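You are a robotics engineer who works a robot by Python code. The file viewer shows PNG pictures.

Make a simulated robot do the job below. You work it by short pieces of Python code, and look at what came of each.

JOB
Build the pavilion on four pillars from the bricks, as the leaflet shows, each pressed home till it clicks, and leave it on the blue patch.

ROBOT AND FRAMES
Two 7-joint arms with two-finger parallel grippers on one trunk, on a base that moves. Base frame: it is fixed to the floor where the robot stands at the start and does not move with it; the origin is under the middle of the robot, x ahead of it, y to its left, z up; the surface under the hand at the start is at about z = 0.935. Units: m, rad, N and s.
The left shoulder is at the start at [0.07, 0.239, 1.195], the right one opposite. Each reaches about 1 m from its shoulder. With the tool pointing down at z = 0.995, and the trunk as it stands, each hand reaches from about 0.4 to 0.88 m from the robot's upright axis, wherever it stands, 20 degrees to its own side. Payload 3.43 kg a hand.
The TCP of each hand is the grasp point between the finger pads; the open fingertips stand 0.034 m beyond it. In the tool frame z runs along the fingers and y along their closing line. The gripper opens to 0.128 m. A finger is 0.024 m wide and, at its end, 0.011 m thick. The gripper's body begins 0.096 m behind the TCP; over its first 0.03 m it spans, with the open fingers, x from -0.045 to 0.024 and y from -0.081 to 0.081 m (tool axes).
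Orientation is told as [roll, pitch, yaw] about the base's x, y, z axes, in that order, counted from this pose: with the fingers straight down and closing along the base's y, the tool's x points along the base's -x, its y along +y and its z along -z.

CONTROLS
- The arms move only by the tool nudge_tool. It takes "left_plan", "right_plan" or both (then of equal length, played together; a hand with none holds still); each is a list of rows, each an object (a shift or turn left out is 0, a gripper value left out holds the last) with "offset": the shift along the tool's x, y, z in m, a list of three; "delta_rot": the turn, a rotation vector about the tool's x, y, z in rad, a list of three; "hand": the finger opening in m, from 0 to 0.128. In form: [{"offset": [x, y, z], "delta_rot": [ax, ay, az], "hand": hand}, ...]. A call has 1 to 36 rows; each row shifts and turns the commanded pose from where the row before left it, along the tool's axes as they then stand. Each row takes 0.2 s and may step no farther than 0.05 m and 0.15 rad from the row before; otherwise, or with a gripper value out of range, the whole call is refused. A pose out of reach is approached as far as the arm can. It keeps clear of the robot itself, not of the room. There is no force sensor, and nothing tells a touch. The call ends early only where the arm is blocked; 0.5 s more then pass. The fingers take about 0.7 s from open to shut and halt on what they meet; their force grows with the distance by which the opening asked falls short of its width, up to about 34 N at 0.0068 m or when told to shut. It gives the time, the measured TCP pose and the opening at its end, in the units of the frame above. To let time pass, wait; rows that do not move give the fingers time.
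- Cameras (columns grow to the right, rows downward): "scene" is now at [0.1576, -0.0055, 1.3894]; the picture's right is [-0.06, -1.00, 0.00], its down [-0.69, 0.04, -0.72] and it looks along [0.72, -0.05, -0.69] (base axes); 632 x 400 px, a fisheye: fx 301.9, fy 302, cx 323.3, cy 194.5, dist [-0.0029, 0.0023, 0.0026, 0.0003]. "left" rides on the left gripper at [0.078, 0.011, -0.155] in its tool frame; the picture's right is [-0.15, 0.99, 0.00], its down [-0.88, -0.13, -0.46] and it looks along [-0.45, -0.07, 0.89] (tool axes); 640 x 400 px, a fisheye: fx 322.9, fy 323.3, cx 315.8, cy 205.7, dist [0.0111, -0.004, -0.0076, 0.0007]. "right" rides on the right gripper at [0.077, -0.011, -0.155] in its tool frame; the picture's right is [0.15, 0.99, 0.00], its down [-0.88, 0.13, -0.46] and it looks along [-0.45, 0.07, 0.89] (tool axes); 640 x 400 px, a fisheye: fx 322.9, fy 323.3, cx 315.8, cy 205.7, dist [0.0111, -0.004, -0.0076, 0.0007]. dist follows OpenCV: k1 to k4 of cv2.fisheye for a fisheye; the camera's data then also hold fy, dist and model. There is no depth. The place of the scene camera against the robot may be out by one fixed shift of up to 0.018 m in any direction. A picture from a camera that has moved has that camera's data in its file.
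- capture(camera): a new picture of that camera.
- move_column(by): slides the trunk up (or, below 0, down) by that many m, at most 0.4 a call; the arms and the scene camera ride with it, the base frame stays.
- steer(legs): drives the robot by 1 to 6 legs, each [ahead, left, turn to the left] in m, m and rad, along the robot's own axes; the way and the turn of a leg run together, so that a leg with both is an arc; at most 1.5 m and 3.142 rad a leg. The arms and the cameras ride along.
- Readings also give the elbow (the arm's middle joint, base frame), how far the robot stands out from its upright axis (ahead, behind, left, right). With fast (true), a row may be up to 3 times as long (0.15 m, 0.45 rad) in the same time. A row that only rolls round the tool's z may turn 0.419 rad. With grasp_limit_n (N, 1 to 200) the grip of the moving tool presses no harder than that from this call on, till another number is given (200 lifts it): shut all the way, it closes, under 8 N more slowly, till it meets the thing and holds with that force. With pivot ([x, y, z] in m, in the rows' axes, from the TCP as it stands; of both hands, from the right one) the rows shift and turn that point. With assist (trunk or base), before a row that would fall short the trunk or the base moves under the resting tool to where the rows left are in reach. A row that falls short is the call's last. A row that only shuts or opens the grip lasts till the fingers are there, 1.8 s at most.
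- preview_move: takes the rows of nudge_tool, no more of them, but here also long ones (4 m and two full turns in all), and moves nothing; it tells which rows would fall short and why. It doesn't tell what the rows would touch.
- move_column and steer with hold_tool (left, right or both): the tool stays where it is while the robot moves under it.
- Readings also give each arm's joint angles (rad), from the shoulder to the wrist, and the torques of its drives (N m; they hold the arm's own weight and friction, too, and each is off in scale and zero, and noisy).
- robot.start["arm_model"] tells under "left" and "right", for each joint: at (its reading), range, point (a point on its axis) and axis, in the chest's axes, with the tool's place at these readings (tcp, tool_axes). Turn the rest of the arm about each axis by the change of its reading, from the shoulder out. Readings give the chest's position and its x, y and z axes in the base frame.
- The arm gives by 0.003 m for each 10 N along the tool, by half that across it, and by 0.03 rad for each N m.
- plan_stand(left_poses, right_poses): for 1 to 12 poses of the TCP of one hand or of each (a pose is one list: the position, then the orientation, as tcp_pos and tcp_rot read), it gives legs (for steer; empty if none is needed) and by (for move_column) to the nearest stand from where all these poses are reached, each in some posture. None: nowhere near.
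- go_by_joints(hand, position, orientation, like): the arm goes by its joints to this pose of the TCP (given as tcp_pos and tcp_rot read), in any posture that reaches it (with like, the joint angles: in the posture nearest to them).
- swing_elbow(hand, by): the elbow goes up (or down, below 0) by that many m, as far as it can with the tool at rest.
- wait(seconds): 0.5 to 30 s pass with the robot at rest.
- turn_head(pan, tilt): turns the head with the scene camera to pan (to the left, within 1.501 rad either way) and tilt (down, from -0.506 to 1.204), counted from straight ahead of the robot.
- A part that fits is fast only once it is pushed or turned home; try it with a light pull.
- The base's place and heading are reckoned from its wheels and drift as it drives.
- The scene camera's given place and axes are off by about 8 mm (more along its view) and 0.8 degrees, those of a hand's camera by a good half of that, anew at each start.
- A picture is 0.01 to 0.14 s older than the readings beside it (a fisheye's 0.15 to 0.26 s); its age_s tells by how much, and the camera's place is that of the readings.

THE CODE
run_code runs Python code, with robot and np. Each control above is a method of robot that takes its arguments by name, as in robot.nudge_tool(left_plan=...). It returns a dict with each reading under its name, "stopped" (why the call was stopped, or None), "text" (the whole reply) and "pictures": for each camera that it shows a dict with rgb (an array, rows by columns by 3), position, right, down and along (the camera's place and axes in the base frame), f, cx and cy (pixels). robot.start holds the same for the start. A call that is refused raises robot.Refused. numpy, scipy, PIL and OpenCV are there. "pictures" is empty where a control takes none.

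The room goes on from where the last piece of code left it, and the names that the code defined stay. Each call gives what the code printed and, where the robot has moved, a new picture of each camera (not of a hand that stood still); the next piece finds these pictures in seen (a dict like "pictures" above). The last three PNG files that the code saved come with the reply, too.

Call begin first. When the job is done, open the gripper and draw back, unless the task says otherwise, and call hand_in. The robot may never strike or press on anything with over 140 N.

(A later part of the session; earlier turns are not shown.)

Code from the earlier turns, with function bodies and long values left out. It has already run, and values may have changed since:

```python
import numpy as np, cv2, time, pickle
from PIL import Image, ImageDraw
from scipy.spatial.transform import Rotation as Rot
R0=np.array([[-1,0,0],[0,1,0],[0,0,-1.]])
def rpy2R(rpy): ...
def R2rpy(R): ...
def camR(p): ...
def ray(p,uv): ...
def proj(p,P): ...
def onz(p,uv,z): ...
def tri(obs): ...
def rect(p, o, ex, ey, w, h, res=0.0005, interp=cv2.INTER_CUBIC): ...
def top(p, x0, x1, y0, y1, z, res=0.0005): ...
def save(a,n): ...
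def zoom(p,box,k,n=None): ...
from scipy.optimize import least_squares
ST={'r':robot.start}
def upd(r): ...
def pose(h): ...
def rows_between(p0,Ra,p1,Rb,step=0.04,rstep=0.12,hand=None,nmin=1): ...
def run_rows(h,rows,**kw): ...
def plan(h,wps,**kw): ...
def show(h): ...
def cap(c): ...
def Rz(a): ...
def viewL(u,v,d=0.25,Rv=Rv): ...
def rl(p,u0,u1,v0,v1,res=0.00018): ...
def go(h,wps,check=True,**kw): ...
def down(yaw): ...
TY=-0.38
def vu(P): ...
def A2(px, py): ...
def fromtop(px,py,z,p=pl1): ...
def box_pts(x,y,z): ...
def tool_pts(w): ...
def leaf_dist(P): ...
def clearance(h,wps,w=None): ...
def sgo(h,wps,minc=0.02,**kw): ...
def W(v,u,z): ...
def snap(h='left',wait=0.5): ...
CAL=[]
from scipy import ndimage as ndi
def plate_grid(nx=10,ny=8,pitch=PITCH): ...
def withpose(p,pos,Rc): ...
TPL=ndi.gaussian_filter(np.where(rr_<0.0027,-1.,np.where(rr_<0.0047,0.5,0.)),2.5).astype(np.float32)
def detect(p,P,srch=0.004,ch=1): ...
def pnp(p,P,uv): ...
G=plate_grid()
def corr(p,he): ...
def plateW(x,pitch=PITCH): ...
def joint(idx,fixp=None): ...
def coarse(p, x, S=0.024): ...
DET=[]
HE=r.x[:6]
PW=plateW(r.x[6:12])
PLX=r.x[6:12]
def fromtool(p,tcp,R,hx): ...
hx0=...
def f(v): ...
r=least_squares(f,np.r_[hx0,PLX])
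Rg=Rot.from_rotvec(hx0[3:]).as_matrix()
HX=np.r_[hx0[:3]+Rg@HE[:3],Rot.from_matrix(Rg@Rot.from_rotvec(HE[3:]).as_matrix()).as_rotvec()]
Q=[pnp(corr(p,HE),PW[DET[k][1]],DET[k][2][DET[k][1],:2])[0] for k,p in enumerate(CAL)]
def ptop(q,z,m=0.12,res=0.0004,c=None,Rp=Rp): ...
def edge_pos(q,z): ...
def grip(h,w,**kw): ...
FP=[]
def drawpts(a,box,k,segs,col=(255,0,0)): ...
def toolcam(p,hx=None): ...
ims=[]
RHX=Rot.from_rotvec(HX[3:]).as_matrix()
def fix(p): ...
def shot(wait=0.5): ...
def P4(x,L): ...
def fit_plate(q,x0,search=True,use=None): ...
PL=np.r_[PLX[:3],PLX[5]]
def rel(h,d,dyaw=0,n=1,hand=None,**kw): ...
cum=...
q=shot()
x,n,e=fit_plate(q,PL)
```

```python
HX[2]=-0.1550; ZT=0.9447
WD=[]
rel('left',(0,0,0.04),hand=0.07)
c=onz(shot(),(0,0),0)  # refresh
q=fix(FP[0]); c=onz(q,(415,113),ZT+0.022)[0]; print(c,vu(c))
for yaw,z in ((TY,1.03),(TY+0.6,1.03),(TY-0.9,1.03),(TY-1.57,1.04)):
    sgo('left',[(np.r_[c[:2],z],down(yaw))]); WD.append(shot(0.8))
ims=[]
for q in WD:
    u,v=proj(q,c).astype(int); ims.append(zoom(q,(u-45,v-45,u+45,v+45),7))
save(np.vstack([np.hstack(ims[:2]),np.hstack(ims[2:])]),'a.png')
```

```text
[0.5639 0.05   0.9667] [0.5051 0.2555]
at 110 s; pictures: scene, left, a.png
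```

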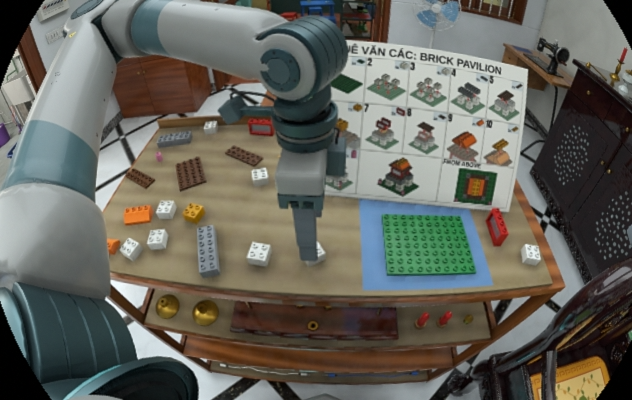

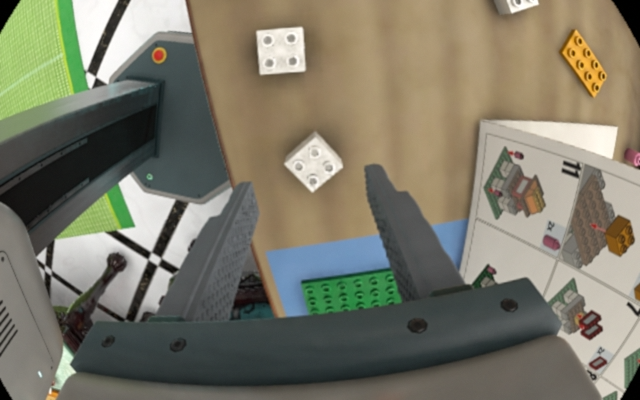

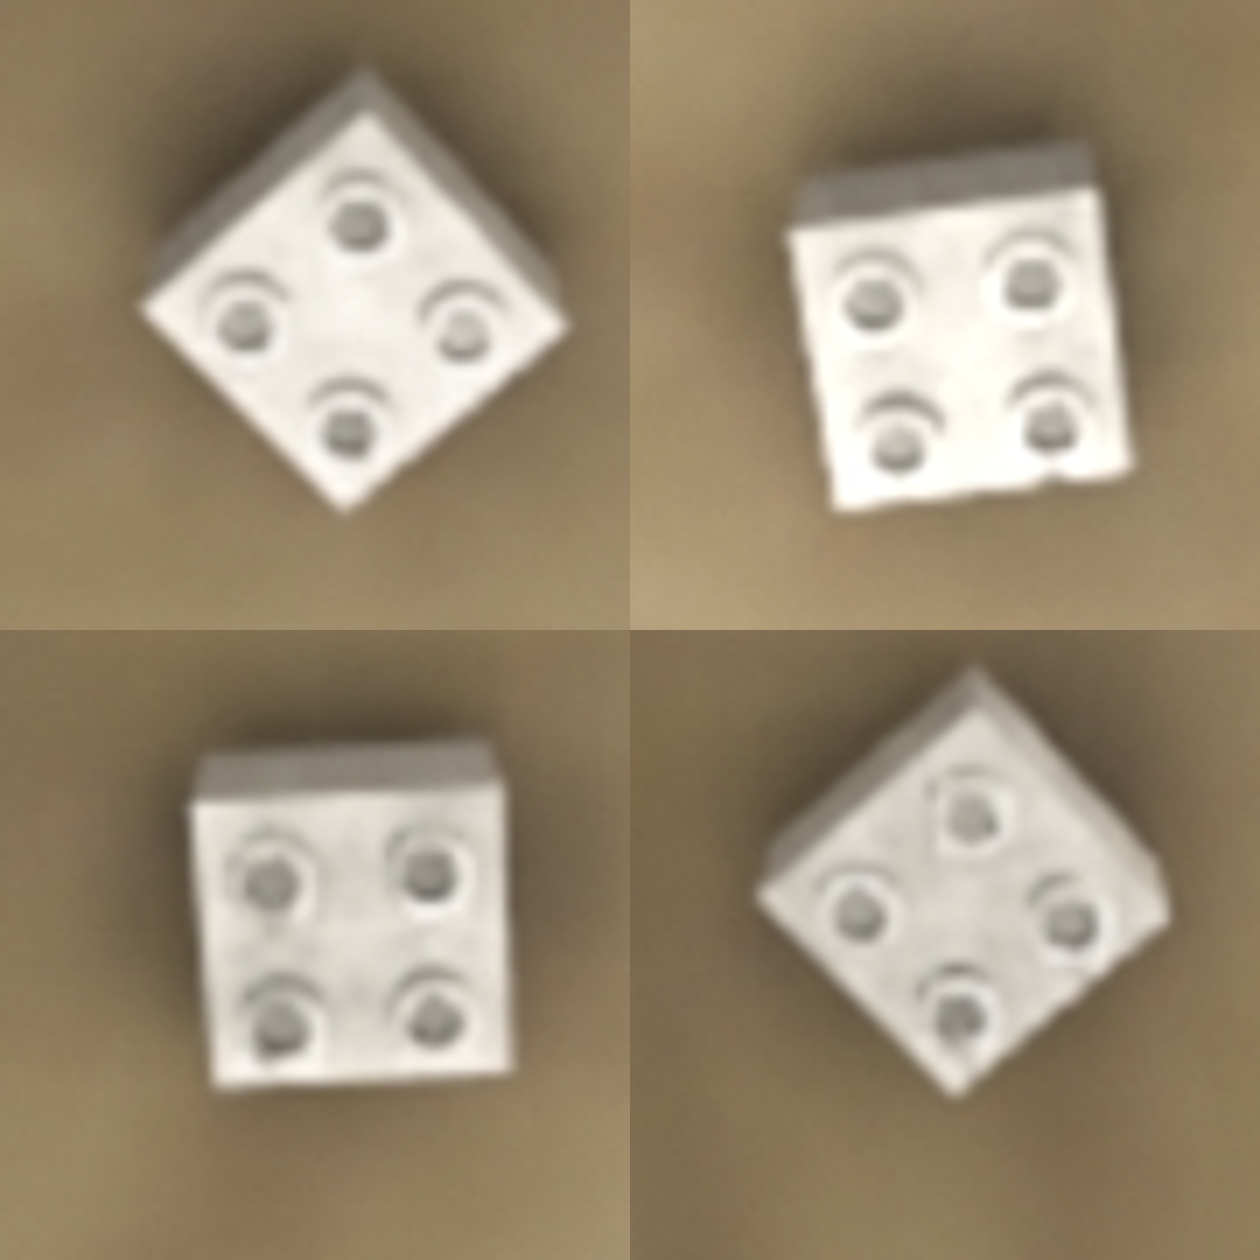

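```python
lib3=r'''
GEO=dict(ro=0.0047,ri=0.0029,hs=0.0045,hd=0.0045,gap=0.0001,sig=0.85)
HB=0.0192; HP=0.0064
class Part:
    def __init__(s,nx,ny,H,kind='box',name=''):
        s.nx,s.ny,s.H,s.kind,s.name=nx,ny,H,kind,name; s.lip=0.0034; s.rr=0.0079
    def half(s): return s.nx*0.008-GEO['gap'],s.ny*0.008-GEO['gap']
    def planes(s):
        a,b=s.half(); pl=[((0,0,1),s.H),((1,0,0),a),((-1,0,0),a),((0,1,0),b),((0,-1,0),b),((0,0,-1),0)]
        if s.kind=='slope':   # studs on the +y row, slope falls to -y
            n=np.array([0,-(s.H-s.lip),b]); n=n/np.linalg.norm(n); pl.append((n,n[2]*s.H))
        return np.array([p[0] for p in pl],float),np.array([p[1] for p in pl])
    def studs(s):
        js=[1] if s.kind=='slope' else range(s.ny)
        return np.array([[(i-(s.nx-1)/2)*0.016,(j-(s.ny-1)/2)*0.016] for i in range(s.nx) for j in js])
    def corners(s,top=True):
        a,b=s.half(); return box_pts((-a,a),(-b,b),(0,s.H+(GEO['hs'] if top else 0)))
    def near(s,X):
        i=np.clip(np.round(X[:,0]/0.016+(s.nx-1)/2),0,s.nx-1); j=np.clip(np.round(X[:,1]/0.016+(s.ny-1)/2),0,s.ny-1)
        if s.kind=='slope': j[:]=1
        return np.stack([(i-(s.nx-1)/2)*0.016,(j-(s.ny-1)/2)*0.016],1)
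    def cast(s,o,d):
        if s.kind=='round':
            t=np.full(len(d),np.inf); lab=np.zeros(len(d),int)
            tt=(s.H-o[2])/d[:,2]; X=o+d*tt[:,None]; m=np.hypot(X[:,0],X[:,1])<s.rr; t[m]=tt[m]
            t1,_=cyl(o[:2],d[:,:2],s.rr); X=o+d*np.nan_to_num(t1)[:,None]; m2=~m&np.isfinite(t1)&(X[:,2]>0)&(X[:,2]<s.H)
            t[m2]=t1[m2]; lab[m2]=26+sect(X[m2])
        else:
            t,lab=convex(o,d,*s.planes())
            if s.kind=='window':
                X=o+d*np.where(np.isfinite(t),t,0)[:,None]; a,b=s.half()
                m=np.isfinite(t)&((lab==3)|(lab==4))&(np.abs(X[:,0])<a-0.007)&(X[:,2]>0.004)&(X[:,2]<s.H-0.005); lab[m]=-1
        hs,ro,ri=GEO['hs'],GEO['ro'],GEO['ri']
        ta=(s.H+hs-o[2])/d[:,2]; tb=(s.H-o[2])/d[:,2]
        A=o[:2]+d[:,:2]*ta[:,None]; B=o[:2]+d[:,:2]*tb[:,None]
        cb=s.near(B); ca=s.near(A)
        for c in (cb,ca):
            t1,_=cyl(o[:2]-c,d[:,:2],ro); m=(t1>ta)&(t1<tb)&(t1<t)
            t[m]=t1[m]; lab[m]=10+sect(o[:2]+d[m,:2]*t1[m,None]-c[m])
        r=np.linalg.norm(A-ca,axis=1); m=(r<ro)&(ta>0); t[m]=ta[m]; lab[m]=8
        m=(r<ri)&(ta>0); _,t2=cyl(o[:2]-ca[m],d[m,:2],ri); tb2=(s.H+hs-GEO['hd']-o[2])/d[m,2]
        lab[m]=np.where(t2<tb2,18+sect(o[:2]+d[m,:2]*t2[:,None]-ca[m]),9)
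        return t,lab
def sect(X): return (np.floor(np.arctan2(X[:,1],X[:,0])/(np.pi/4)).astype(int))%8
def cyl(o,d,r):
    a=(d*d).sum(1); b=(o*d).sum(-1); c=(o*o).sum(-1)-r*r
    with np.errstate(invalid='ignore',divide='ignore'):
        s=np.sqrt(b*b-a*c); return (-b-s)/a,(-b+s)/a
def convex(o,d,N,D):
    den=d@N.T; num=D-N@o
    with np.errstate(divide='ignore',invalid='ignore'): T=num/den
    Tin=np.where(den<0,T,-np.inf); lab=Tin.argmax(1); tin=Tin.max(1); tout=np.where(den>0,T,np.inf).min(1)
    return np.where((tin<tout)&(tin>0),tin,np.inf),lab
SS=3
_RC={}
def camrays(q):
    key=(q['f'],q['cx'],q['rgb'].shape)
    if key not in _RC:
        H,W_=q['rgb'].shape[:2]
        U,V=np.meshgrid((np.arange(W_*SS)+0.5)/SS-0.5,(np.arange(H*SS)+0.5)/SS-0.5)
        _RC[key]=ray(withpose(q,np.zeros(3),np.eye(3)),np.stack([U.ravel(),V.ravel()],1)).reshape(H*SS,W_*SS,3)
    return _RC[key]
def bbox(q,P,m):
    uv=proj(q,P); H,W_=q['rgb'].shape[:2]
    return max(0,int(uv[:,0].min())-m),max(0,int(uv[:,1].min())-m),min(W_,int(uv[:,0].max())+m+1),min(H,int(uv[:,1].max())+m+1)
def finger_boxes(w):
    out=[]
    for s in (-1,1):
        for z0,z1,th,hx in ((-0.004,0.0345,0.0115,0.0125),(-0.1,-0.003,0.021,0.0135)):
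            N=np.array([(0,0,1),(0,0,-1),(1,0,0),(-1,0,0),(0,s,0),(0,-s,0)],float)
            out.append((N,np.array([z1,-z0,hx,hx,w/2+th,-w/2])))
    return out
def render(q,items,box,fingers=True):
    # items: (part,R,t); returns label (part*40+lab, -1 bg, -2 masked), depth
    x0,y0,x1,y1=box; Rc=camR(q); DC=camrays(q)
    sh=((y1-y0)*SS,(x1-x0)*SS); T=np.full(sh,np.inf); L=np.full(sh,-1)
    for k,(pt,R,t) in enumerate(items):
        b=bbox(q,t+pt.corners()@R.T,4); b=(max(b[0],x0),max(b[1],y0),min(b[2],x1),min(b[3],y1))
        if b[2]<=b[0] or b[3]<=b[1]: continue
        d=DC[b[1]*SS:b[3]*SS,b[0]*SS:b[2]*SS]; s2=d.shape[:2]
        tt,lab=pt.cast(R.T@(q['position']-t),d.reshape(-1,3)@(R.T@Rc).T)
        tt=tt.reshape(s2); lab=lab.reshape(s2)
        sl=(slice((b[1]-y0)*SS,(b[3]-y0)*SS),slice((b[0]-x0)*SS,(b[2]-x0)*SS))
        m=tt<T[sl]; T[sl][m]=tt[m]; L[sl][m]=np.where(lab[m]<0,-2,k*40+lab[m])
    M=np.zeros((y1-y0,x1-x0),bool)
    if fingers and 'Rt' in q:
        d=DC[y0*SS+1:y1*SS:SS,x0*SS+1:x1*SS:SS].reshape(-1,3)@(q['Rt'].T@Rc).T; o=q['Rt'].T@(q['position']-q['pt'])
        Tl=T[1::SS,1::SS].ravel()
        for N,D in finger_boxes(q['w']):
            tt,_=convex(o,d,N,D); M|=(tt<Tl).reshape(M.shape)
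        U,V=np.meshgrid(np.arange(x0,x1),np.arange(y0,y1)); M|=V>321-np.clip(U-300,0,999)*0.19
    return L,T,M
def linearize(q,items,active,dofs,occl='mask'):
    # active: indices of the moving items; dofs: list of (axis-type, vector, centre)
    P=np.vstack([items[k][2]+items[k][0].corners()@items[k][1].T for k in active]); box=bbox(q,P,7)
    x0,y0,x1,y1=box; h,w=y1-y0,x1-x0
    if h<10 or w<10: return None
    L,T,M=render(q,items,box)
    act=np.isin(L//40,active)&(L>=0); al=act.reshape(h,SS,w,SS).mean((1,3))
    if al.sum()<30: return None
    Tl=np.where(act,T,np.inf).reshape(h,SS,w,SS).min((1,3))
    idx=ndi.distance_transform_edt(~np.isfinite(Tl),return_distances=False,return_indices=True); Tn=Tl[idx[0],idx[1]]
    front=(~act)&(T<np.repeat(np.repeat(Tn,SS,0),SS,1)-0.004)
    M=M|((L==-2)|front).reshape(h,SS,w,SS).any((1,3))
    mask=ndi.binary_dilation(al>0,iterations=2)&~ndi.binary_dilation(M,iterations=2)
    if mask.sum()<60: return None
    V,U=np.mgrid[0:h*SS,0:w*SS]; cell=(V//(7*SS))*100+U//(7*SS)
    L=np.where(act,L,10000+cell)
    near=np.repeat(np.repeat(ndi.binary_dilation(mask,iterations=2),SS,0),SS,1); L=np.where(near,L,-5)
    labs,inv=np.unique(L,return_inverse=True); inv=inv.reshape(L.shape)
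    F=np.bincount((inv*(h*w)+(V//SS)*w+U//SS).ravel(),minlength=len(labs)*h*w).reshape(len(labs),h,w).astype(np.float32)/SS**2
    F=F[labs!=-5]; sg=GEO['sig']
    F=np.array([cv2.GaussianBlur(f,(0,0),sg) for f in F]); Fs=np.maximum(F.sum(0),1e-3); F/=Fs
    mf=mask.astype(np.float32); den=cv2.GaussianBlur(mf,(0,0),5)+1e-6
    def hp(a): return (a-0.9*cv2.GaussianBlur(a*mf,(0,0),5)/den)[mask]
    I=q['rgb'][y0:y1,x0:x1].astype(np.float32)
    A=np.array([hp(f) for f in F]).T; Y=np.stack([hp(I[...,c]) for c in range(3)],1)
    c0=(F[:,mask]@I[mask]+1e-3*I[mask].mean(0))/(F[:,mask].sum(1)[:,None]+1e-3)
    wt=np.ones(len(Y),np.float32)
    for it in range(2):
        Aw=A*wt[:,None]; AtA=(Aw.T@A).astype(float)+0.02*np.eye(A.shape[1]); C=c0+np.linalg.solve(AtA,Aw.T@(Y-A@c0))
        res=Y-A@C; e=np.sqrt((res**2).mean(1)); s=max(2.0,np.median(e))*2.5; wt=(1/(1+(e/s)**2)).astype(np.float32)
    Syn=np.tensordot(F,C.astype(np.float32),(0,0))
    gy,gx=np.gradient(Syn,axis=(0,1))
    dd=camrays(q)[y0*SS+1:y1*SS:SS,x0*SS+1:x1*SS:SS]@camR(q).T; X=q['position']+dd*Tn[...,None]; uv0=proj(q,X)
    J=[]
    for typ,ax,c in dofs:
        dX=ax*1e-4 if typ=='t' else np.cross(ax,X-c)*1e-4
        fl=(proj(q,X+dX)-uv0)/1e-4
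        j=-(gx*fl[...,:1]+gy*fl[...,1:]).astype(np.float32); j=np.stack([hp(j[...,c_]) for c_ in range(3)],1)
        j=j-A@np.linalg.solve(AtA,Aw.T@j); J.append(j.ravel())
    J=np.array(J).T; W3=np.repeat(wt,3)/s**2*6
    return dict(H=(J*W3[:,None]).T@J,g=(J*W3[:,None]).T@res.ravel(),rms=float(np.sqrt((res**2).mean())),n=int(mask.sum()),syn=Syn,I=I,mask=mask,box=box)
AX=np.eye(3)
def refine(qs,items,active,dof='xyzw',axes=None,iters=7,centre=None,prior=None,verbose=False):
    # dof letters: x y z shifts, u v w turns about axes (columns of axes)
    if isinstance(qs,dict): qs=[qs]
    items=list(items); axes=np.eye(3) if axes is None else axes; tot=np.zeros(len(dof)); out=[]
    for it in range(iters):
        pt,R,t=items[active[0]]; c=t+R@np.array([0,0,pt.H]) if centre is None else centre
        dofs=[('t',axes[:,'xyz'.index(l)],c) if l in 'xyz' else ('r',axes[:,'uvw'.index(l)],c) for l in dof]
        out=[o for o in (linearize(q,items,active,dofs) for q in qs) if o]
        if not out: return items,None
        H=sum(o['H'] for o in out)/12; g=sum(o['g'] for o in out)/12
        pw=np.array([1/(prior or {}).get(l,0.02 if l in 'xyz' else 0.5)**2 for l in dof])
        dx=np.linalg.solve(H+np.diag(pw),g-pw*tot)*0.9; tot+=dx
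        dt=sum((a*d[1] for a,d in zip(dx,dofs) if d[0]=='t'),np.zeros(3)); dR=Rot.from_rotvec(sum((a*d[1] for a,d in zip(dx,dofs) if d[0]=='r'),np.zeros(3))).as_matrix()
        for k in active:
            pt,R,t=items[k]; items[k]=(pt,dR@R,c+dR@(t-c)+dt)
        if verbose: print(dx*1000,[round(o['rms'],2) for o in out])
        if np.all(np.abs(dx)<np.array([2e-5 if l in 'xyz' else 6e-4 for l in dof])): break
    return items,dict(tot=tot,sd=np.sqrt(np.diag(np.linalg.inv(H+np.diag(pw)))),rms=np.mean([o['rms'] for o in out]),out=out)
def showfit(o,k=5):
    a=np.hstack([o['I'],np.clip(o['syn'],0,255)*np.where(o['mask'],1,0.3)[...,None]]).astype(np.uint8)
    return cv2.resize(a,None,fx=k,fy=k,interpolation=cv2.INTER_CUBIC)
def tile(ims,ncol=2):
    h=max(i.shape[0] for i in ims); w=max(i.shape[1] for i in ims); nr=-(-len(ims)//ncol); o=np.zeros((h*nr,w*ncol,3),np.uint8)
    for k,i in enumerate(ims): o[k//ncol*h:k//ncol*h+i.shape[0],k%ncol*w:k%ncol*w+i.shape[1]]=i
    return o
def yawof(R): return np.arctan2(R[1,0],R[0,0])
def search(q,pt,guess,ztop,S=0.012,yaws=None,ch=None):
    res=0.0004; st=pt.studs(); m=np.abs(st).max()*1.45+S+0.008
    a=rect(q,np.r_[guess[0]+m,guess[1]+m,ztop],[0,-1,0],[-1,0,0],2*m,2*m,res).astype(np.float32)
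    g=a.mean(2) if ch is None else a[...,ch]
    c=cv2.matchTemplate(np.pad(g,13,mode='edge'),cv2.resize(TPL,(27,27),interpolation=cv2.INTER_AREA),cv2.TM_CCOEFF_NORMED); c=ndi.gaussian_filter(np.clip(c,0,1)**2,1.0)
    n=int(S/res); best=(-1,)
    if yaws is None: yaws=np.arange(0,2*np.pi if pt.kind=='slope' else (np.pi/2 if pt.nx==pt.ny else np.pi),0.015)
    for y in yaws:
        ij=np.round((m-st@Rz(y)[:2,:2].T)/res).astype(int); s_=sum(c[i-n:i+n+1,j-n:j+n+1] for i,j in ij)
        if s_.max()>best[0]: i,j=np.unravel_index(s_.argmax(),s_.shape); best=(s_.max(),y,guess[0]-(i-n)*res,guess[1]-(j-n)*res)
    return Rz(best[1]),np.array([best[2],best[3],ztop-pt.H-GEO['hs']]),best[0]/len(st)
'''
open('lib3.py','w').write(lib3); exec(lib3)
B22=Part(2,2,HB)
ims=[]; t0=time.time(); F0=[]
for q in WD:
    R,t,s=search(q,B22,c,ZT+HB+GEO['hs'])
    it,info=refine(q,[(B22,R,t)],[0]); F0.append(it)
    print(round(s,2),t*1000,it[0][2]*1000,yawof(it[0][1]),info['sd']*1000,info['rms']); ims.append(showfit(info['out'][0],4))
print(time.time()-t0); save(tile(ims),'a.png')
```

```text
0.54 [566.6613  52.7613 944.7   ] [566.3647  52.8293 945.1147] 0.19904622472624142 [0.0397 0.0255 0.1236 0.7867] 5.531311194215499
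0.54 [568.6613  51.5613 944.7   ] [567.9829  51.3009 945.448 ] 0.20032726925245878 [0.0599 0.0154 0.1613 1.0319] 6.786707413387832
0.48 [567.0613  50.7613 944.7   ] [566.729   51.6624 946.8553] 0.20105153529095754 [0.0218 0.0727 0.2004 1.3322] 7.641244053849825
0.61 [567.0613  52.7613 944.7   ] [566.9189  53.2066 944.9117] 0.1983727779286877 [0.0425 0.0643 0.2044 1.3032] 6.352093200089162
7.347454309463501
at 110 s; pictures: a.png
```

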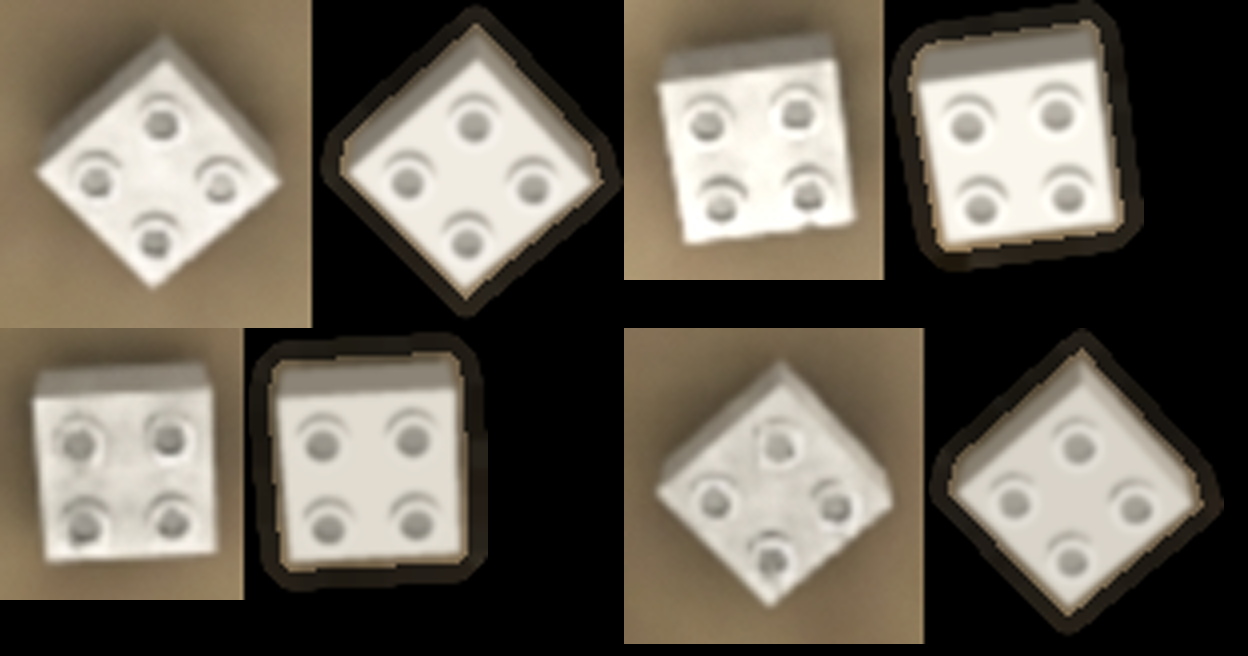

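```python
def score():
    v=[]
    for q,it in zip(WD,F0):
        _,info=refine(q,it,[0],iters=3); v.append(info['rms'])
    return round(float(np.mean(v)),3)
for key,vals in (('sig',(0.6,0.7,0.8,0.9,1.0)),('hs',(0.003,0.0034,0.0038,0.0042,0.0046)),('ri',(0.0025,0.0027,0.0029,0.0031)),('ro',(0.0044,0.0046,0.0048,0.005)),('hd',(0.001,0.002,0.003,0.0036,0.0045)),('gap',(0,0.0001,0.0002,0.0003))):
    sc_=[]
    for v in vals: GEO[key]=v; sc_.append(score())
    GEO[key]=vals[int(np.argmin(sc_))]; print(key,vals,sc_)
sc_=[]
for H in (0.017,0.018,0.0192,0.0204,0.0215):
    B22.H=H; F0=[[(B22,it[0][1],np.r_[it[0][2][:2],0.9645-H])] for it in F0]; sc_.append(score())
print(sc_); B22.H=HB
print(GEO)
```

```text
sig (0.6, 0.7, 0.8, 0.9, 1.0) [7.322, 6.781, 6.585, 6.585, 6.762]
hs (0.003, 0.0034, 0.0038, 0.0042, 0.0046) [6.829, 6.565, 6.454, 6.461, 6.623]
ri (0.0025, 0.0027, 0.0029, 0.0031) [7.271, 6.672, 6.454, 6.628]
ro (0.0044, 0.0046, 0.0048, 0.005) [6.883, 6.504, 6.526, 6.811]
hd (0.001, 0.002, 0.003, 0.0036, 0.0045) [6.773, 6.595, 6.506, 6.476, 6.504]
gap (0, 0.0001, 0.0002, 0.0003) [6.571, 6.476, 6.446, 6.511]
[6.534, 6.466, 6.461, 6.613, 6.871]
{'ro': 0.0046, 'ri': 0.0029, 'hs': 0.0038, 'hd': 0.0036, 'gap': 0.0002, 'sig': 0.8}
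at 110 s; pictures: none, as the robot has not moved
```

```python
GEO.update(ro=0.0047,ri=0.0029,hs=0.004,hd=0.004,gap=0.00015,sig=0.85)
BASE=Part(8,10,HP,name='base')   # local x = away from the robot, local y = to the left
t0=time.time(); PF=[]
for k,p in enumerate(CAL):
    q=fix(p); x,n,e=fit_plate(q,PL)
    it,info=refine(q,[(BASE,Rz(x[3]),x[:3]-[0,0,HP+0.004])],[0],dof='xyzuvw',iters=6)
    R,t=it[0][1:]; PF.append((camR(q).T@R,camR(q).T@(t-q['position'])))
    print(k,(t+R[:,2]*(HP+0.004)-x[:3])*1000,Rot.from_matrix(R).as_euler('xyz'),round(info['rms'],2))
print(time.time()-t0)
save(showfit(info['out'][0],4),'a.png')
```

```text
0 [-0.0534 -0.0888 -1.9056] [ 0.0028 -0.0095 -0.3683] 6.23
1 [-0.0918 -0.096  -1.3356] [ 0.0044 -0.0054 -0.3696] 6.39
2 [-0.0882 -0.0766 -1.3981] [ 0.0019 -0.0015 -0.3681] 5.9
3 [-0.0891 -0.0866 -1.7376] [-0.0001 -0.0159 -0.3681] 5.98
4 [-0.209  -0.0284 -1.3837] [ 0.0018 -0.0086 -0.3698] 5.4
5 [-0.1306  0.0387 -1.2317] [-0.0027 -0.0029 -0.3708] 5.47
6 [-0.2749  0.001  -2.3895] [-0.0012 -0.0214 -0.3699] 5.23
7 [-0.2005  0.0295 -2.0223] [-0.0052 -0.0184 -0.3697] 4.95
8 [-0.1204  0.0996 -0.7939] [-0.0013 -0.0042 -0.3679] 5.13
9 [-0.1917 -0.0962 -1.6261] [ 0.0027 -0.0027 -0.3692] 5.61
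10 [-0.0906 -0.1136 -1.6905] [ 0.0028 -0.0057 -0.3685] 6.04
11 [-0.1435 -0.0455 -1.562 ] [ 0.0007 -0.0056 -0.37  ] 6.63
12 [-0.1257 -0.0256 -0.9201] [ 0.003   0.0001 -0.3662] 5.8
13 [ 0.0958 -0.1532 -4.1627] [ 0.0039 -0.0048 -0.3693] 4.57
104.53200793266296
at 110 s; pictures: a.png
```

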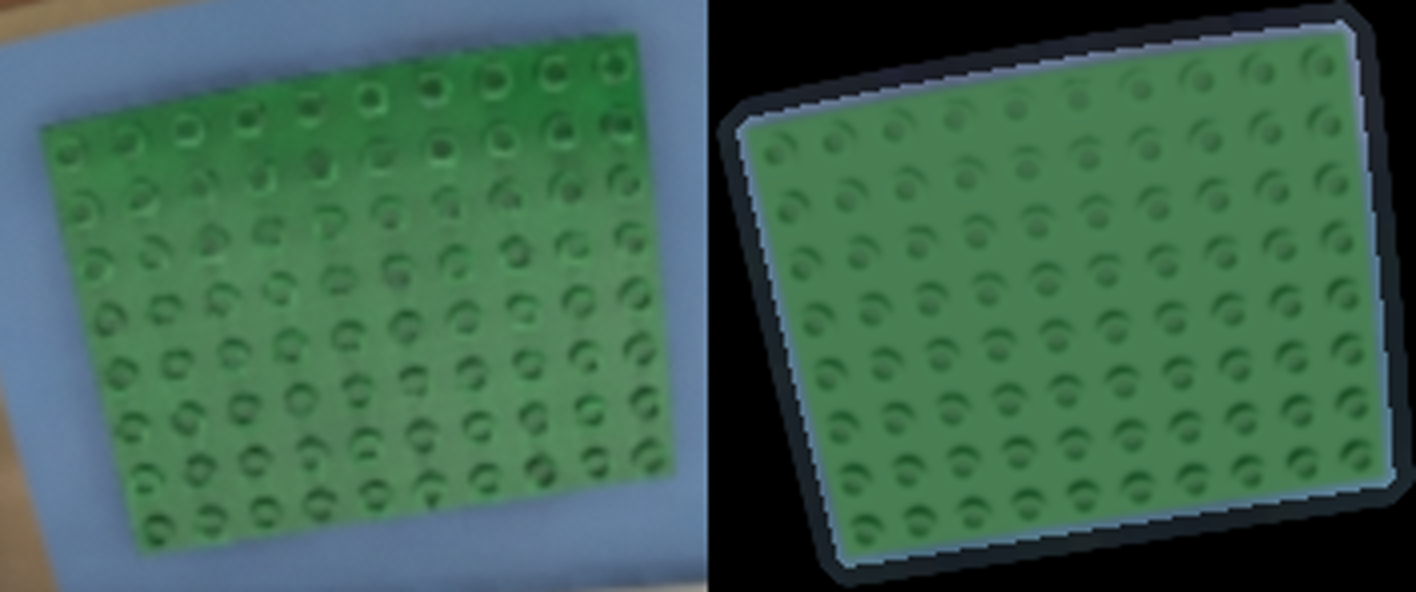

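```python
RG=Rot.from_rotvec(hx0[3:]).as_matrix()
def toolpose(p):
    R1=camR(p)@RG.T; p1=p['position']-R1@hx0[:3]
    R=Rot.from_matrix([R1,p['R']]).mean().as_matrix()
    return (p1+p['tcp'])/2,R
TP=[toolpose(p) for p in CAL]
def f(v):
    t_=np.r_[v[:2],-0.1546]; R_=Rot.from_rotvec(v[2:5]).as_matrix(); out=[]
    for k,((pt,Rt),(Rp_,tp)) in enumerate(zip(TP,PF)):
        X=pt+Rt@(t_+R_@(tp+Rp_[:,2]*0.01)); e=Rot.from_matrix(Rt@R_@Rp_@Rz(-v[8])).as_rotvec()
        out.append(np.r_[(X-v[5:8])/[0.0005,0.0005,0.001],e/[0.008,0.008,0.0015]])
    return np.concatenate(out)
r=least_squares(f,np.r_[HX[:2],HX[3:],PL],loss='soft_l1'); print(r.x); print((r.fun.reshape(-1,6)*[.5,.5,1,8,8,1.5]).round(1))
HX=np.r_[r.x[:2],-0.1546,r.x[2:5]]; RHX=Rot.from_rotvec(HX[3:]).as_matrix()
def fix(p):
    if 'raw' in p: p=p['raw']
    pt,R=toolpose(p); q=withpose(p,pt+R@HX[:3],R@RHX); q['Rt']=R; q['pt']=pt; q['raw']=p; return q
ZT=r.x[7]-0.01; print('table',ZT)
BP=(Rz(r.x[8]),np.r_[r.x[5:7],ZT])
for q in WD:
    q2=dict(q); 
    # earlier shots carry the old correction: undo it
    Rc=camR(q)@Rot.from_rotvec(HE[3:]).as_matrix().T; raw=withpose(q,q['position']-Rc@HE[:3],Rc); q2=fix(raw)
    R,t,s=search(q2,B22,c,ZT+HB+GEO['hs']); it,info=refine(q2,[(B22,R,t)],[0]); print(it[0][2]*1000,yawof(it[0][1]))
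```

```text
[ 0.0799  0.0147 -0.3456 -0.3895  1.6859  0.5234 -0.1482  0.9542 -0.3665]
[[ -0.1   0.5  -0.2  -3.1  -4.    0.6]
 [ -0.6   0.1   0.7  -0.9  -1.1  -0.2]
 [  0.2  -0.2   0.4  -2.5   0.    0.1]
 [ -0.6  -0.3   0.1  -5.5  -9.4  -0.2]
 [  0.5   0.7  -1.    0.4  -2.8  -1.7]
 [  0.1   0.1   0.7   1.5  -0.4  -1.7]
 [ -0.    0.1  -0.9  -4.9 -17.6  -0.6]
 [ -0.4  -0.   -0.1  -7.4 -13.    0.8]
 [ -0.1  -0.5   0.    2.    0.1  -0.3]
 [  1.    0.1  -0.1   2.2   1.2   1.6]
 [  0.3  -0.3   0.2  -2.7  -1.6   1. ]
 [  0.4   0.8  -0.2  -3.8  -1.9   0.1]
 [  0.2   0.    0.   -0.2   2.9   1.2]
 [ -1.2  -0.5   0.1  -0.9  -0.8  -0.9]]
table 0.9442389371570388
[566.2448  52.3178 944.5918] 0.20406237360885948
[567.5492  51.5774 944.5392] 0.20232643295854363
[566.735   51.4823 945.9075] 0.2041301043300906
[566.4683  52.743  944.4536] 0.20234416197922309
at 110 s; pictures: none, as the robot has not moved
```

```python
def here():
    return LAST['q']['pt'],LAST['q']['Rt']
LAST={}
_shot=shot
def shot(wait=0.5):
    q=_shot(wait); LAST['q']=q; return q
def moveto(q,pt,R,step=0.04,nmin=1,hand=None,**kw):
    # relative move from the pose of shot q
    return run_rows('left',rows_between(q['pt'],q['Rt'],np.array(pt,float),R,step=step,nmin=nmin,hand=hand),**kw)
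def tilt(R): return R2rpy(R)
def wrap(a,per=2*np.pi): return (a+per/2)%per-per/2
obj=(B22,Rz(0.203),np.array([0.5667,0.052,ZT]))
gy=0.203-np.pi/2
sgo('left',[(np.r_[obj[2][:2],1.01],down(gy))],hand=0.052)
q=shot(); it,info=refine(q,[obj],[0],prior={'z':0.001}); obj=it[0]; print(obj[2],yawof(obj[1]),q['pt'],tilt(q['Rt']))
moveto(q,np.r_[obj[2][:2],obj[2][2]+0.034+0.008],down(yawof(obj[1])-np.pi/2),step=0.01)
q=shot(); it,info=refine(q,[obj],[0],prior={'z':0.001}); obj=it[0]; print(obj[2],yawof(obj[1]),q['pt'],tilt(q['Rt']))
print('in tool',q['Rt'].T@(obj[2]-q['pt'])*1000)
save(showfit(info['out'][0]),'a.png')
```

```text
[0.5674 0.0516 0.9452] 0.2041060714868779 [0.568  0.0493 1.0099] [ 0.0018  0.0045 -1.3706]
[0.5675 0.0518 0.9445] 0.20777241398707869 [0.5675 0.0524 0.9859] [-0.0029 -0.0025 -1.3622]
in tool [-0.4812 -0.0422 41.4397]
at 114 s; pictures: scene, left, a.png
```

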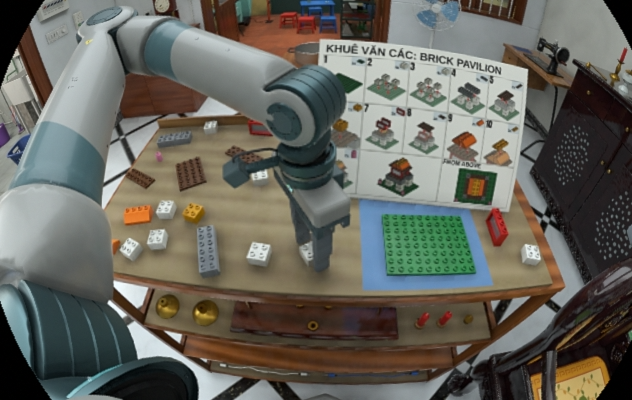

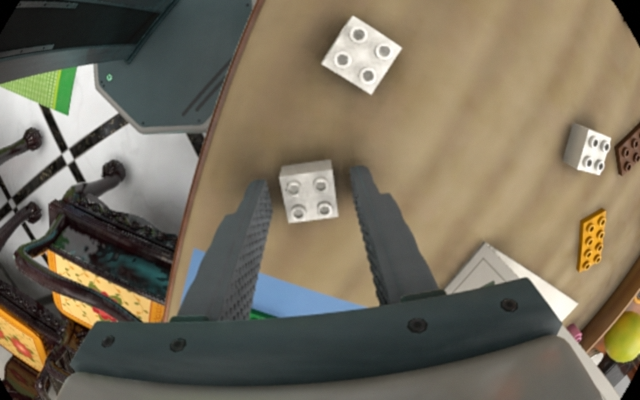

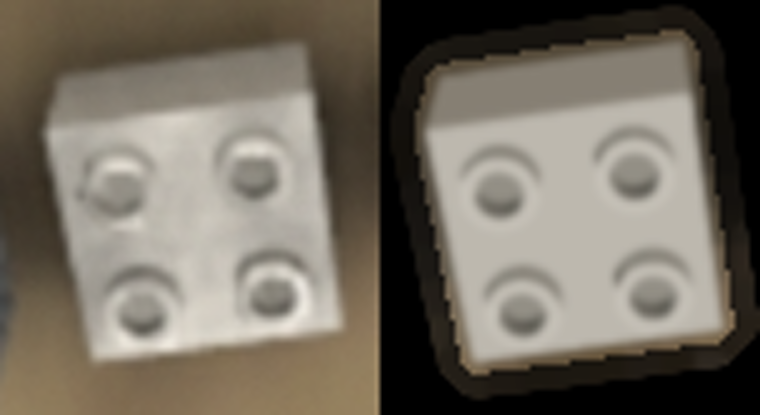

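```python
def totool(q,o): return (o[0],q['Rt'].T@o[1],q['Rt'].T@(o[2]-q['pt']))
def toworld(q,o): return (o[0],q['Rt']@o[1],q['pt']+q['Rt']@o[2])
def fit_held(q,held,prior=None,dof='xyzuvw',others=[]):
    it,info=refine(q,[toworld(q,held)]+others,[0],dof=dof,axes=q['Rt'],prior=prior or dict(x=0.003,y=0.002,z=0.001,u=0.004,v=0.01,w=0.02))
    return totool(q,it[0]),info
def hstr(h):
    e=Rot.from_matrix(R0@h[1]).as_euler('xyz'); return 'held t(mm) %s rpy %s'%(np.round(h[2]*1000,2),np.round(e,4))
held=totool(q,obj); print(hstr(held))
grip('left',0.0); q=shot(); print(q['w']); held1,info=fit_held(q,held); print(hstr(held1),info['sd']*1000)
rel('left',(0,0,0.04),step=0.02); q=shot(); held2,info=fit_held(q,held); print(q['w'],hstr(held2))
save(showfit(info['out'][0]),'a.png')
```

```text
held t(mm) [-0.48 -0.04 41.44] rpy [ 0.0025 -0.0029  1.5699]
0.0305
held t(mm) [-0.63  0.28 41.02] rpy [-0.0144 -0.0015  1.5701] [0.1184 0.0441 0.2612 3.4581 3.1523 2.367 ]
0.0305 held t(mm) [-0.19  0.38 40.3 ] rpy [-0.0063 -0.0035  1.5642]
at 117 s; pictures: scene, left, a.png
```

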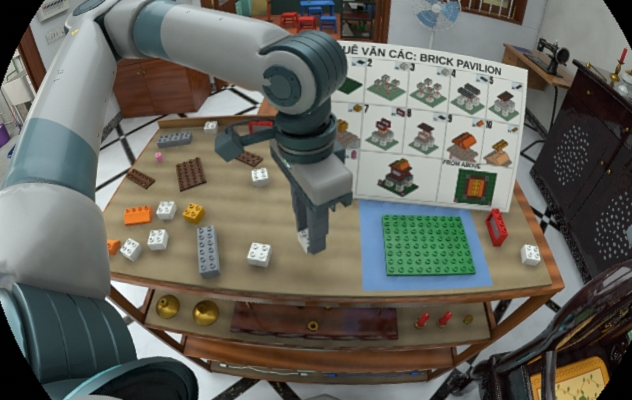

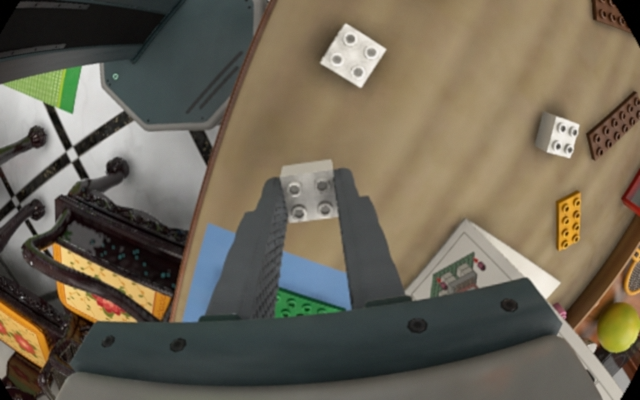

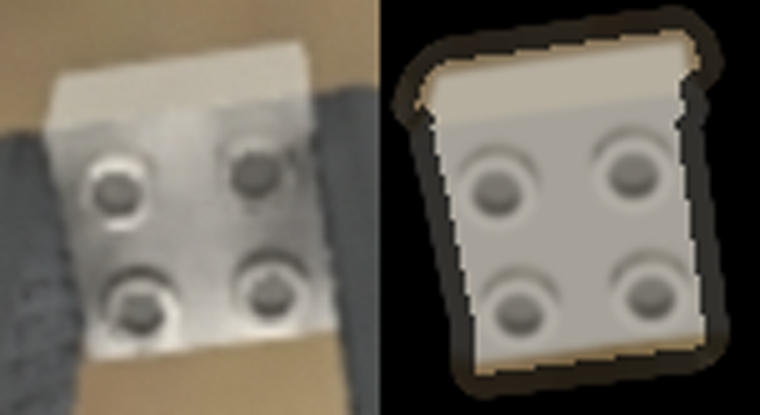

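```python
ASM=[(BASE,np.eye(3),np.zeros(3))]   # parts in the plate's frame
def asm_world(bp=None):
    R,t=BP if bp is None else bp
    return [(p,R@r,t+R@x) for p,r,x in ASM]
def fit_asm(q,held=None,iters=5,zprior=0.001,dof='xyzw',coarse_=False):
    global BP
    bp=(Rz(yawof(BP[0])),np.r_[BP[1][:2],ZT])
    if coarse_:
        sh,_=coarse(q,np.r_[bp[1][:2],ZT+0.0104,0,0,yawof(bp[0])],S=0.007); bp=(bp[0],bp[1]+sh)
    items=asm_world(bp); n=len(items)
    if held is not None: items=items+[toworld(q,held)]
    it,info=refine(q,items,list(range(n)),dof=dof,iters=iters,prior={'z':zprior})
    BP=(it[0][1],it[0][2]); return info
def tgt_world(tg): return BP[0]@tg[0],BP[1]+BP[0]@tg[1]
def tool_for(held,tg,dz):
    R,t=tgt_world(tg); Rt=R@held[1].T
    return t+np.array([0,0,dz])-Rt@held[2],Rt
def err(q,held,tg):
    o=toworld(q,held); R,t=tgt_world(tg)
    return BP[0].T@(o[2]-t)*1000,Rot.from_matrix(BP[0].T@o[1]@R.T@BP[0]).as_rotvec()*1000
def servo(held,tg,dz,tol=0.3,n=4,verbose=True,rtol=6):
    for i in range(n+1):
        q=shot(); info=fit_asm(q,held); e,er=err(q,held,tg)
        if verbose: print('err mm',e.round(2),'mrad',er.round(1),'plate',(BP[1]*1000).round(1),round(yawof(BP[0]),4),'rms',round(info['rms'],1))
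        if (np.hypot(e[0],e[1])<tol and abs(e[2]-dz*1000)<1.0 and abs(er[2])<rtol and np.abs(er[:2]).max()<10) or i==n: break
        moveto(q,*tool_for(held,tg,dz),step=0.01)
    return q,info
held0=held
held,info=fit_held(q,held0,prior=dict(x=0.003,y=0.002,z=0.0001,w=0.004),dof='xyzw'); print(hstr(held))
tg=(Rz(np.pi/2),np.array([0.032,0.032,HP]))
pt,Rt=tool_for(held,tg,0.03); print(pt,tilt(Rt))
sgo('left',[(pt+[0,0,0.015],Rt),(pt,Rt)])
q=shot(); info=fit_asm(q,held,coarse_=True); print(err(q,held,tg))
moveto(q,*tool_for(held,tg,0.0075),step=0.01)
q,info=servo(held,tg,0.0065)
save(showfit(info['out'][0],3),'a.png')
```

```text
held t(mm) [-0.52  0.27 41.32] rpy [ 0.0025 -0.0029  1.5661]
[ 0.5641 -0.1297  1.022 ] [-0.0029 -0.0025 -0.3618]
(array([-0.7516,  0.5579, 30.172 ]), array([ 0.021 , -1.7852, -6.6248]))
err mm [ 0.06 -0.16  6.96] mrad [ 3.3 -2.3  1.5] plate [ 524.  -148.6  945.3] -0.3659 rms 5.9
at 121 s; pictures: scene, left, a.png
```

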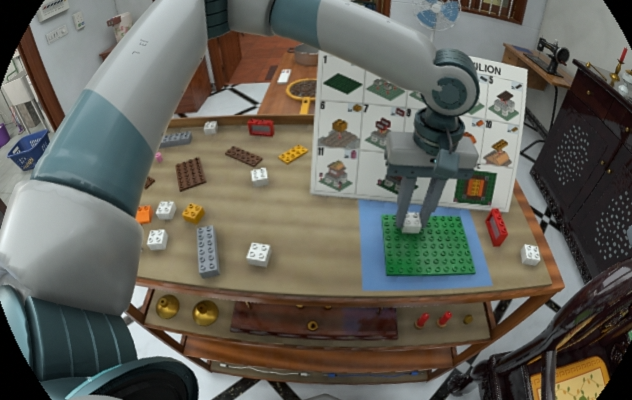

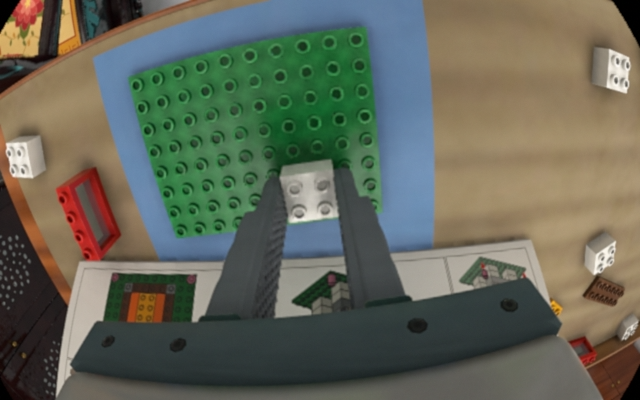

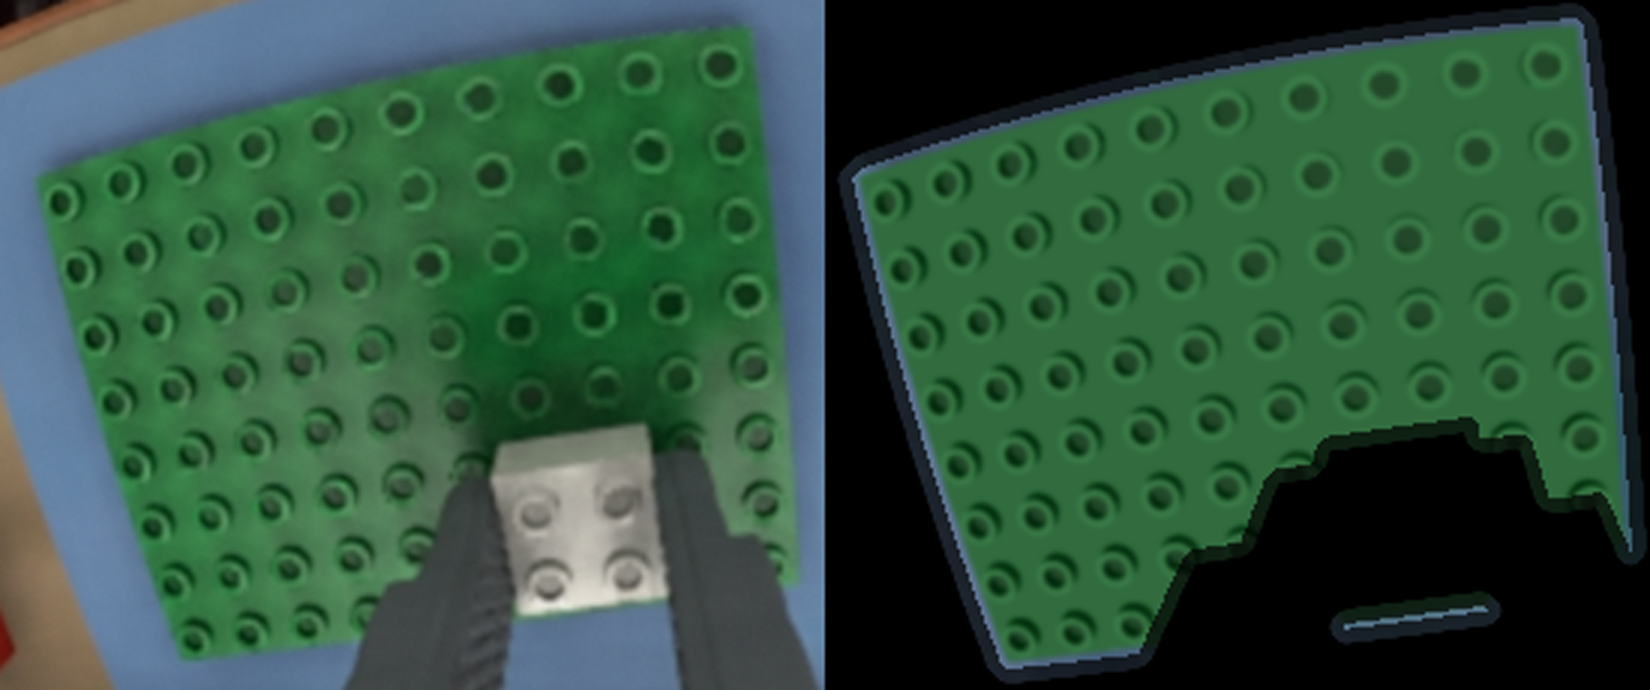

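```python
AM=robot.start['arm_model']['left']
def fk(qv):
    pts=np.array(AM['point']); ax=np.array(AM['axis']); tcp=np.array(AM['tcp']); Rt=np.array(AM['tool_axes']).T
    for i in range(7):
        R=Rot.from_rotvec(ax[i]/np.linalg.norm(ax[i])*(qv[i]-AM['at'][i])).as_matrix(); c=pts[i].copy()
        pts[i+1:]=c+(pts[i+1:]-c)@R.T; ax[i+1:]=ax[i+1:]@R.T; tcp=c+R@(tcp-c); Rt=R@Rt
    return pts,ax,tcp,Rt
def force(q,q0):
    pts,ax,tcp,Rt=fk(q['q']); tip=tcp+Rt[:,2]*0.04
    J=np.cross(ax,tip-pts); sg=np.array([.5,.5,.4,.4,.15,.15,.1])
    F=np.linalg.lstsq(J/sg[:,None],-(q['tq']-q0['tq'])/sg,rcond=None)[0]
    return BP[0].T@Rz(ST['r']['robot x, y, heading'][2])@F
def report(q,q0,held,tg,cum):
    fit_asm(q,held); h,info=fit_held(q,held,prior=dict(x=0.003,y=0.002,z=0.003,w=0.01,v=0.02),dof='xyzvw')
    e,er=err(q,held,tg); e2,_=err(q,h,tg)
    print('cmd %.1f'%(cum*1000),'e',e.round(2),'er',er.round(0),'slip',((h[2]-held[2])*1000).round(2),'F',force(q,q0).round(1),'w',q['w'],'plate',(BP[1]*1000).round(1),round(yawof(BP[0]),4))
    return e,h
q0=q; cum=err(q,held,tg)[0][2]/1000
for dz in (0.002,0.002,0.002,0.002,0.002):
    rel('left',(0,0,-dz)); cum-=dz; q=shot(); report(q,q0,held,tg,cum)
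```

```text
cmd 5.0 e [-0.38 -0.38  5.18] er [ 3. -3.  2.] slip [0.01 0.03 0.09] F [-0.1  0.2 -0. ] w 0.0305 plate [ 523.3 -147.2  944.3] -0.3657
cmd 3.0 e [-0.11  0.    3.57] er [ 3. -3.  1.] slip [ 0.07  0.03 -0.17] F [0.  0.6 1.6] w 0.0305 plate [ 523.8 -148.8  944.8] -0.3649
cmd 1.0 e [-0.14  0.05  3.43] er [ 3. -5.  2.] slip [-0.1   0.01  0.43] F [0.4 0.9 5. ] w 0.0305 plate [ 523.8 -148.8  944.6] -0.3655
cmd -1.0 e [-0.12  0.03  3.2 ] er [ 4. -2.  1.] slip [-0.03 -0.    0.22] F [-1.   0.9  6.4] w 0.0305 plate [ 523.2 -148.9  943.9] -0.366
cmd -3.0 e [-0.09  0.02  0.77] er [ 4. -4.  1.] slip [ 0.    0.05 -0.06] F [-0.1  1.6  7.6] w 0.0305 plate [ 523.7 -148.4  944.1] -0.3655
at 126 s; pictures: scene, left
```

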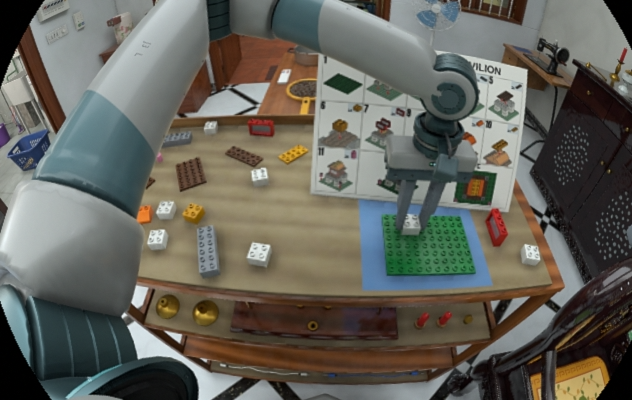

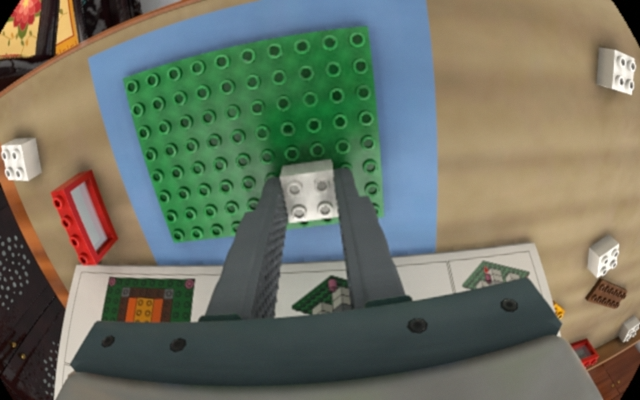

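```python
for dz in (0.002,0.002,0.002,0.002):
    rel('left',(0,0,-dz)); cum-=dz; q=shot(); report(q,q0,held,tg,cum)
```

```text
cmd -5.0 e [-0.1   0.02  0.26] er [ 3. -4.  2.] slip [-0.02  0.07 -0.22] F [ 0.2  1.8 10.4] w 0.0305 plate [ 523.7 -148.4  944.2] -0.3657
cmd -7.0 e [-0.11  0.01  0.26] er [ 3. -4.  2.] slip [-0.19  0.04  0.33] F [ 0.3  2.2 15.2] w 0.0305 plate [ 523.6 -148.5  944.2] -0.3657
cmd -9.0 e [-0.11  0.01  0.25] er [ 3. -4.  2.] slip [-0.07  0.07  0.02] F [-0.9  2.9 19.5] w 0.0305 plate [ 523.6 -148.5  944.2] -0.3658
cmd -11.0 e [-0.11  0.01  0.25] er [ 3. -4.  2.] slip [-0.12  0.06  0.1 ] F [-0.7  3.6 25.4] w 0.0305 plate [ 523.6 -148.5  944.2] -0.3658
at 130 s; pictures: scene
```

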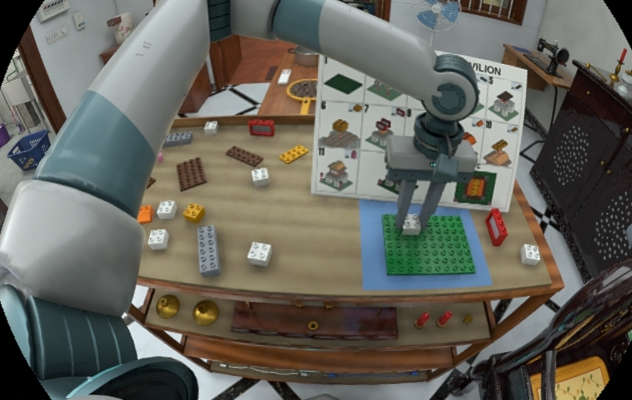

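```python
rel('left',(0,0,0.0135),step=0.004); cum+=0.0135; q=shot()
info=fit_asm(q,held,dof='xyzuvw',zprior=0.003); print(BP[1]*1000,Rot.from_matrix(BP[0]).as_euler('xyz'),err(q,held,tg),force(q,q0), (toworld(q,held)[2][2]-ZT-HP)*1000)
rel('left',(0,0,-0.012),step=0.003); cum-=0.012; q=shot(); report(q,q0,held,tg,cum)
```

```text
[ 523.5741 -148.387   946.5811] [-0.0001 -0.0048 -0.3653] (array([-0.1009,  0.0455,  0.2214]), array([3.647 , 1.5848, 0.921 ])) [-0.0694 -0.4163 -2.3127] 2.7152843144821635
cmd -9.5 e [-0.1   0.    0.29] er [ 3. -4.  2.] slip [-0.14  0.05  0.16] F [ 0.7  2.6 21.1] w 0.0305 plate [ 524.9 -148.4  944.1] -0.3655
at 134 s; pictures: scene
```

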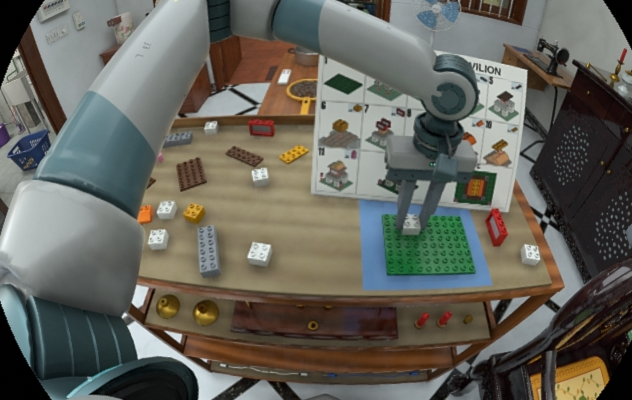

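```python
def release(cum,wopen,up=0.05):
    rel('left',(0,0,-cum-0.0005),step=0.004)
    grip('left',wopen); 
    rel('left',(0,0,0.012),step=0.006); rel('left',(0,0,up-0.012),step=0.03)
release(cum,0.042)
ASM.append((B22,*tg))
SV=[]
for v,u,yaw in ((0.56,0.40,TY),(0.58,0.60,TY),(0.80,0.58,TY),(0.80,0.40,TY)):
    sgo('left',[(W(v,u,1.09),down(yaw))],hand=0.128); SV.append(shot(0.8)); show('left')
save(tile([zoom(q,(0,0,640,330),1.1) for q in SV]),'a.png')
```

```text
left t 139.3 [0.6704, 0.1664, 1.0875] [-0.006, 0.001, -0.379] w 0.1279 q [2.243, 1.251, -1.894, 2.374, 1.941, -1.639, 1.484] elb [0.7344, 0.4989, 1.2917] chest [0.1507, 0.1771, 1.194]
left t 142.7 [0.7615, 0.3409, 1.0886] [-0.002, 0.002, -0.379] w 0.1279 q [2.246, 1.696, -1.754, 2.183, 1.801, -2.011, 0.927] elb [0.6501, 0.6264, 1.1761] chest [0.1503, 0.1771, 1.1946]
left t 145.4 [0.9572, 0.2421, 1.09] [0.002, 0.004, -0.386] w 0.1279 q [2.08, 1.271, -1.876, 1.496, 1.702, -1.765, 0.586] elb [0.7408, 0.4983, 1.2619] chest [0.152, 0.1771, 1.1905]
left t 147.8 [0.8922, 0.0725, 1.0916] [0.005, -0.001, -0.378] w 0.1279 q [1.979, 1.005, -1.817, 1.581, 1.784, -1.67, 0.941] elb [0.7727, 0.3896, 1.2874] chest [0.1506, 0.1766, 1.1935]
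at 149 s; pictures: scene, left, a.png
```

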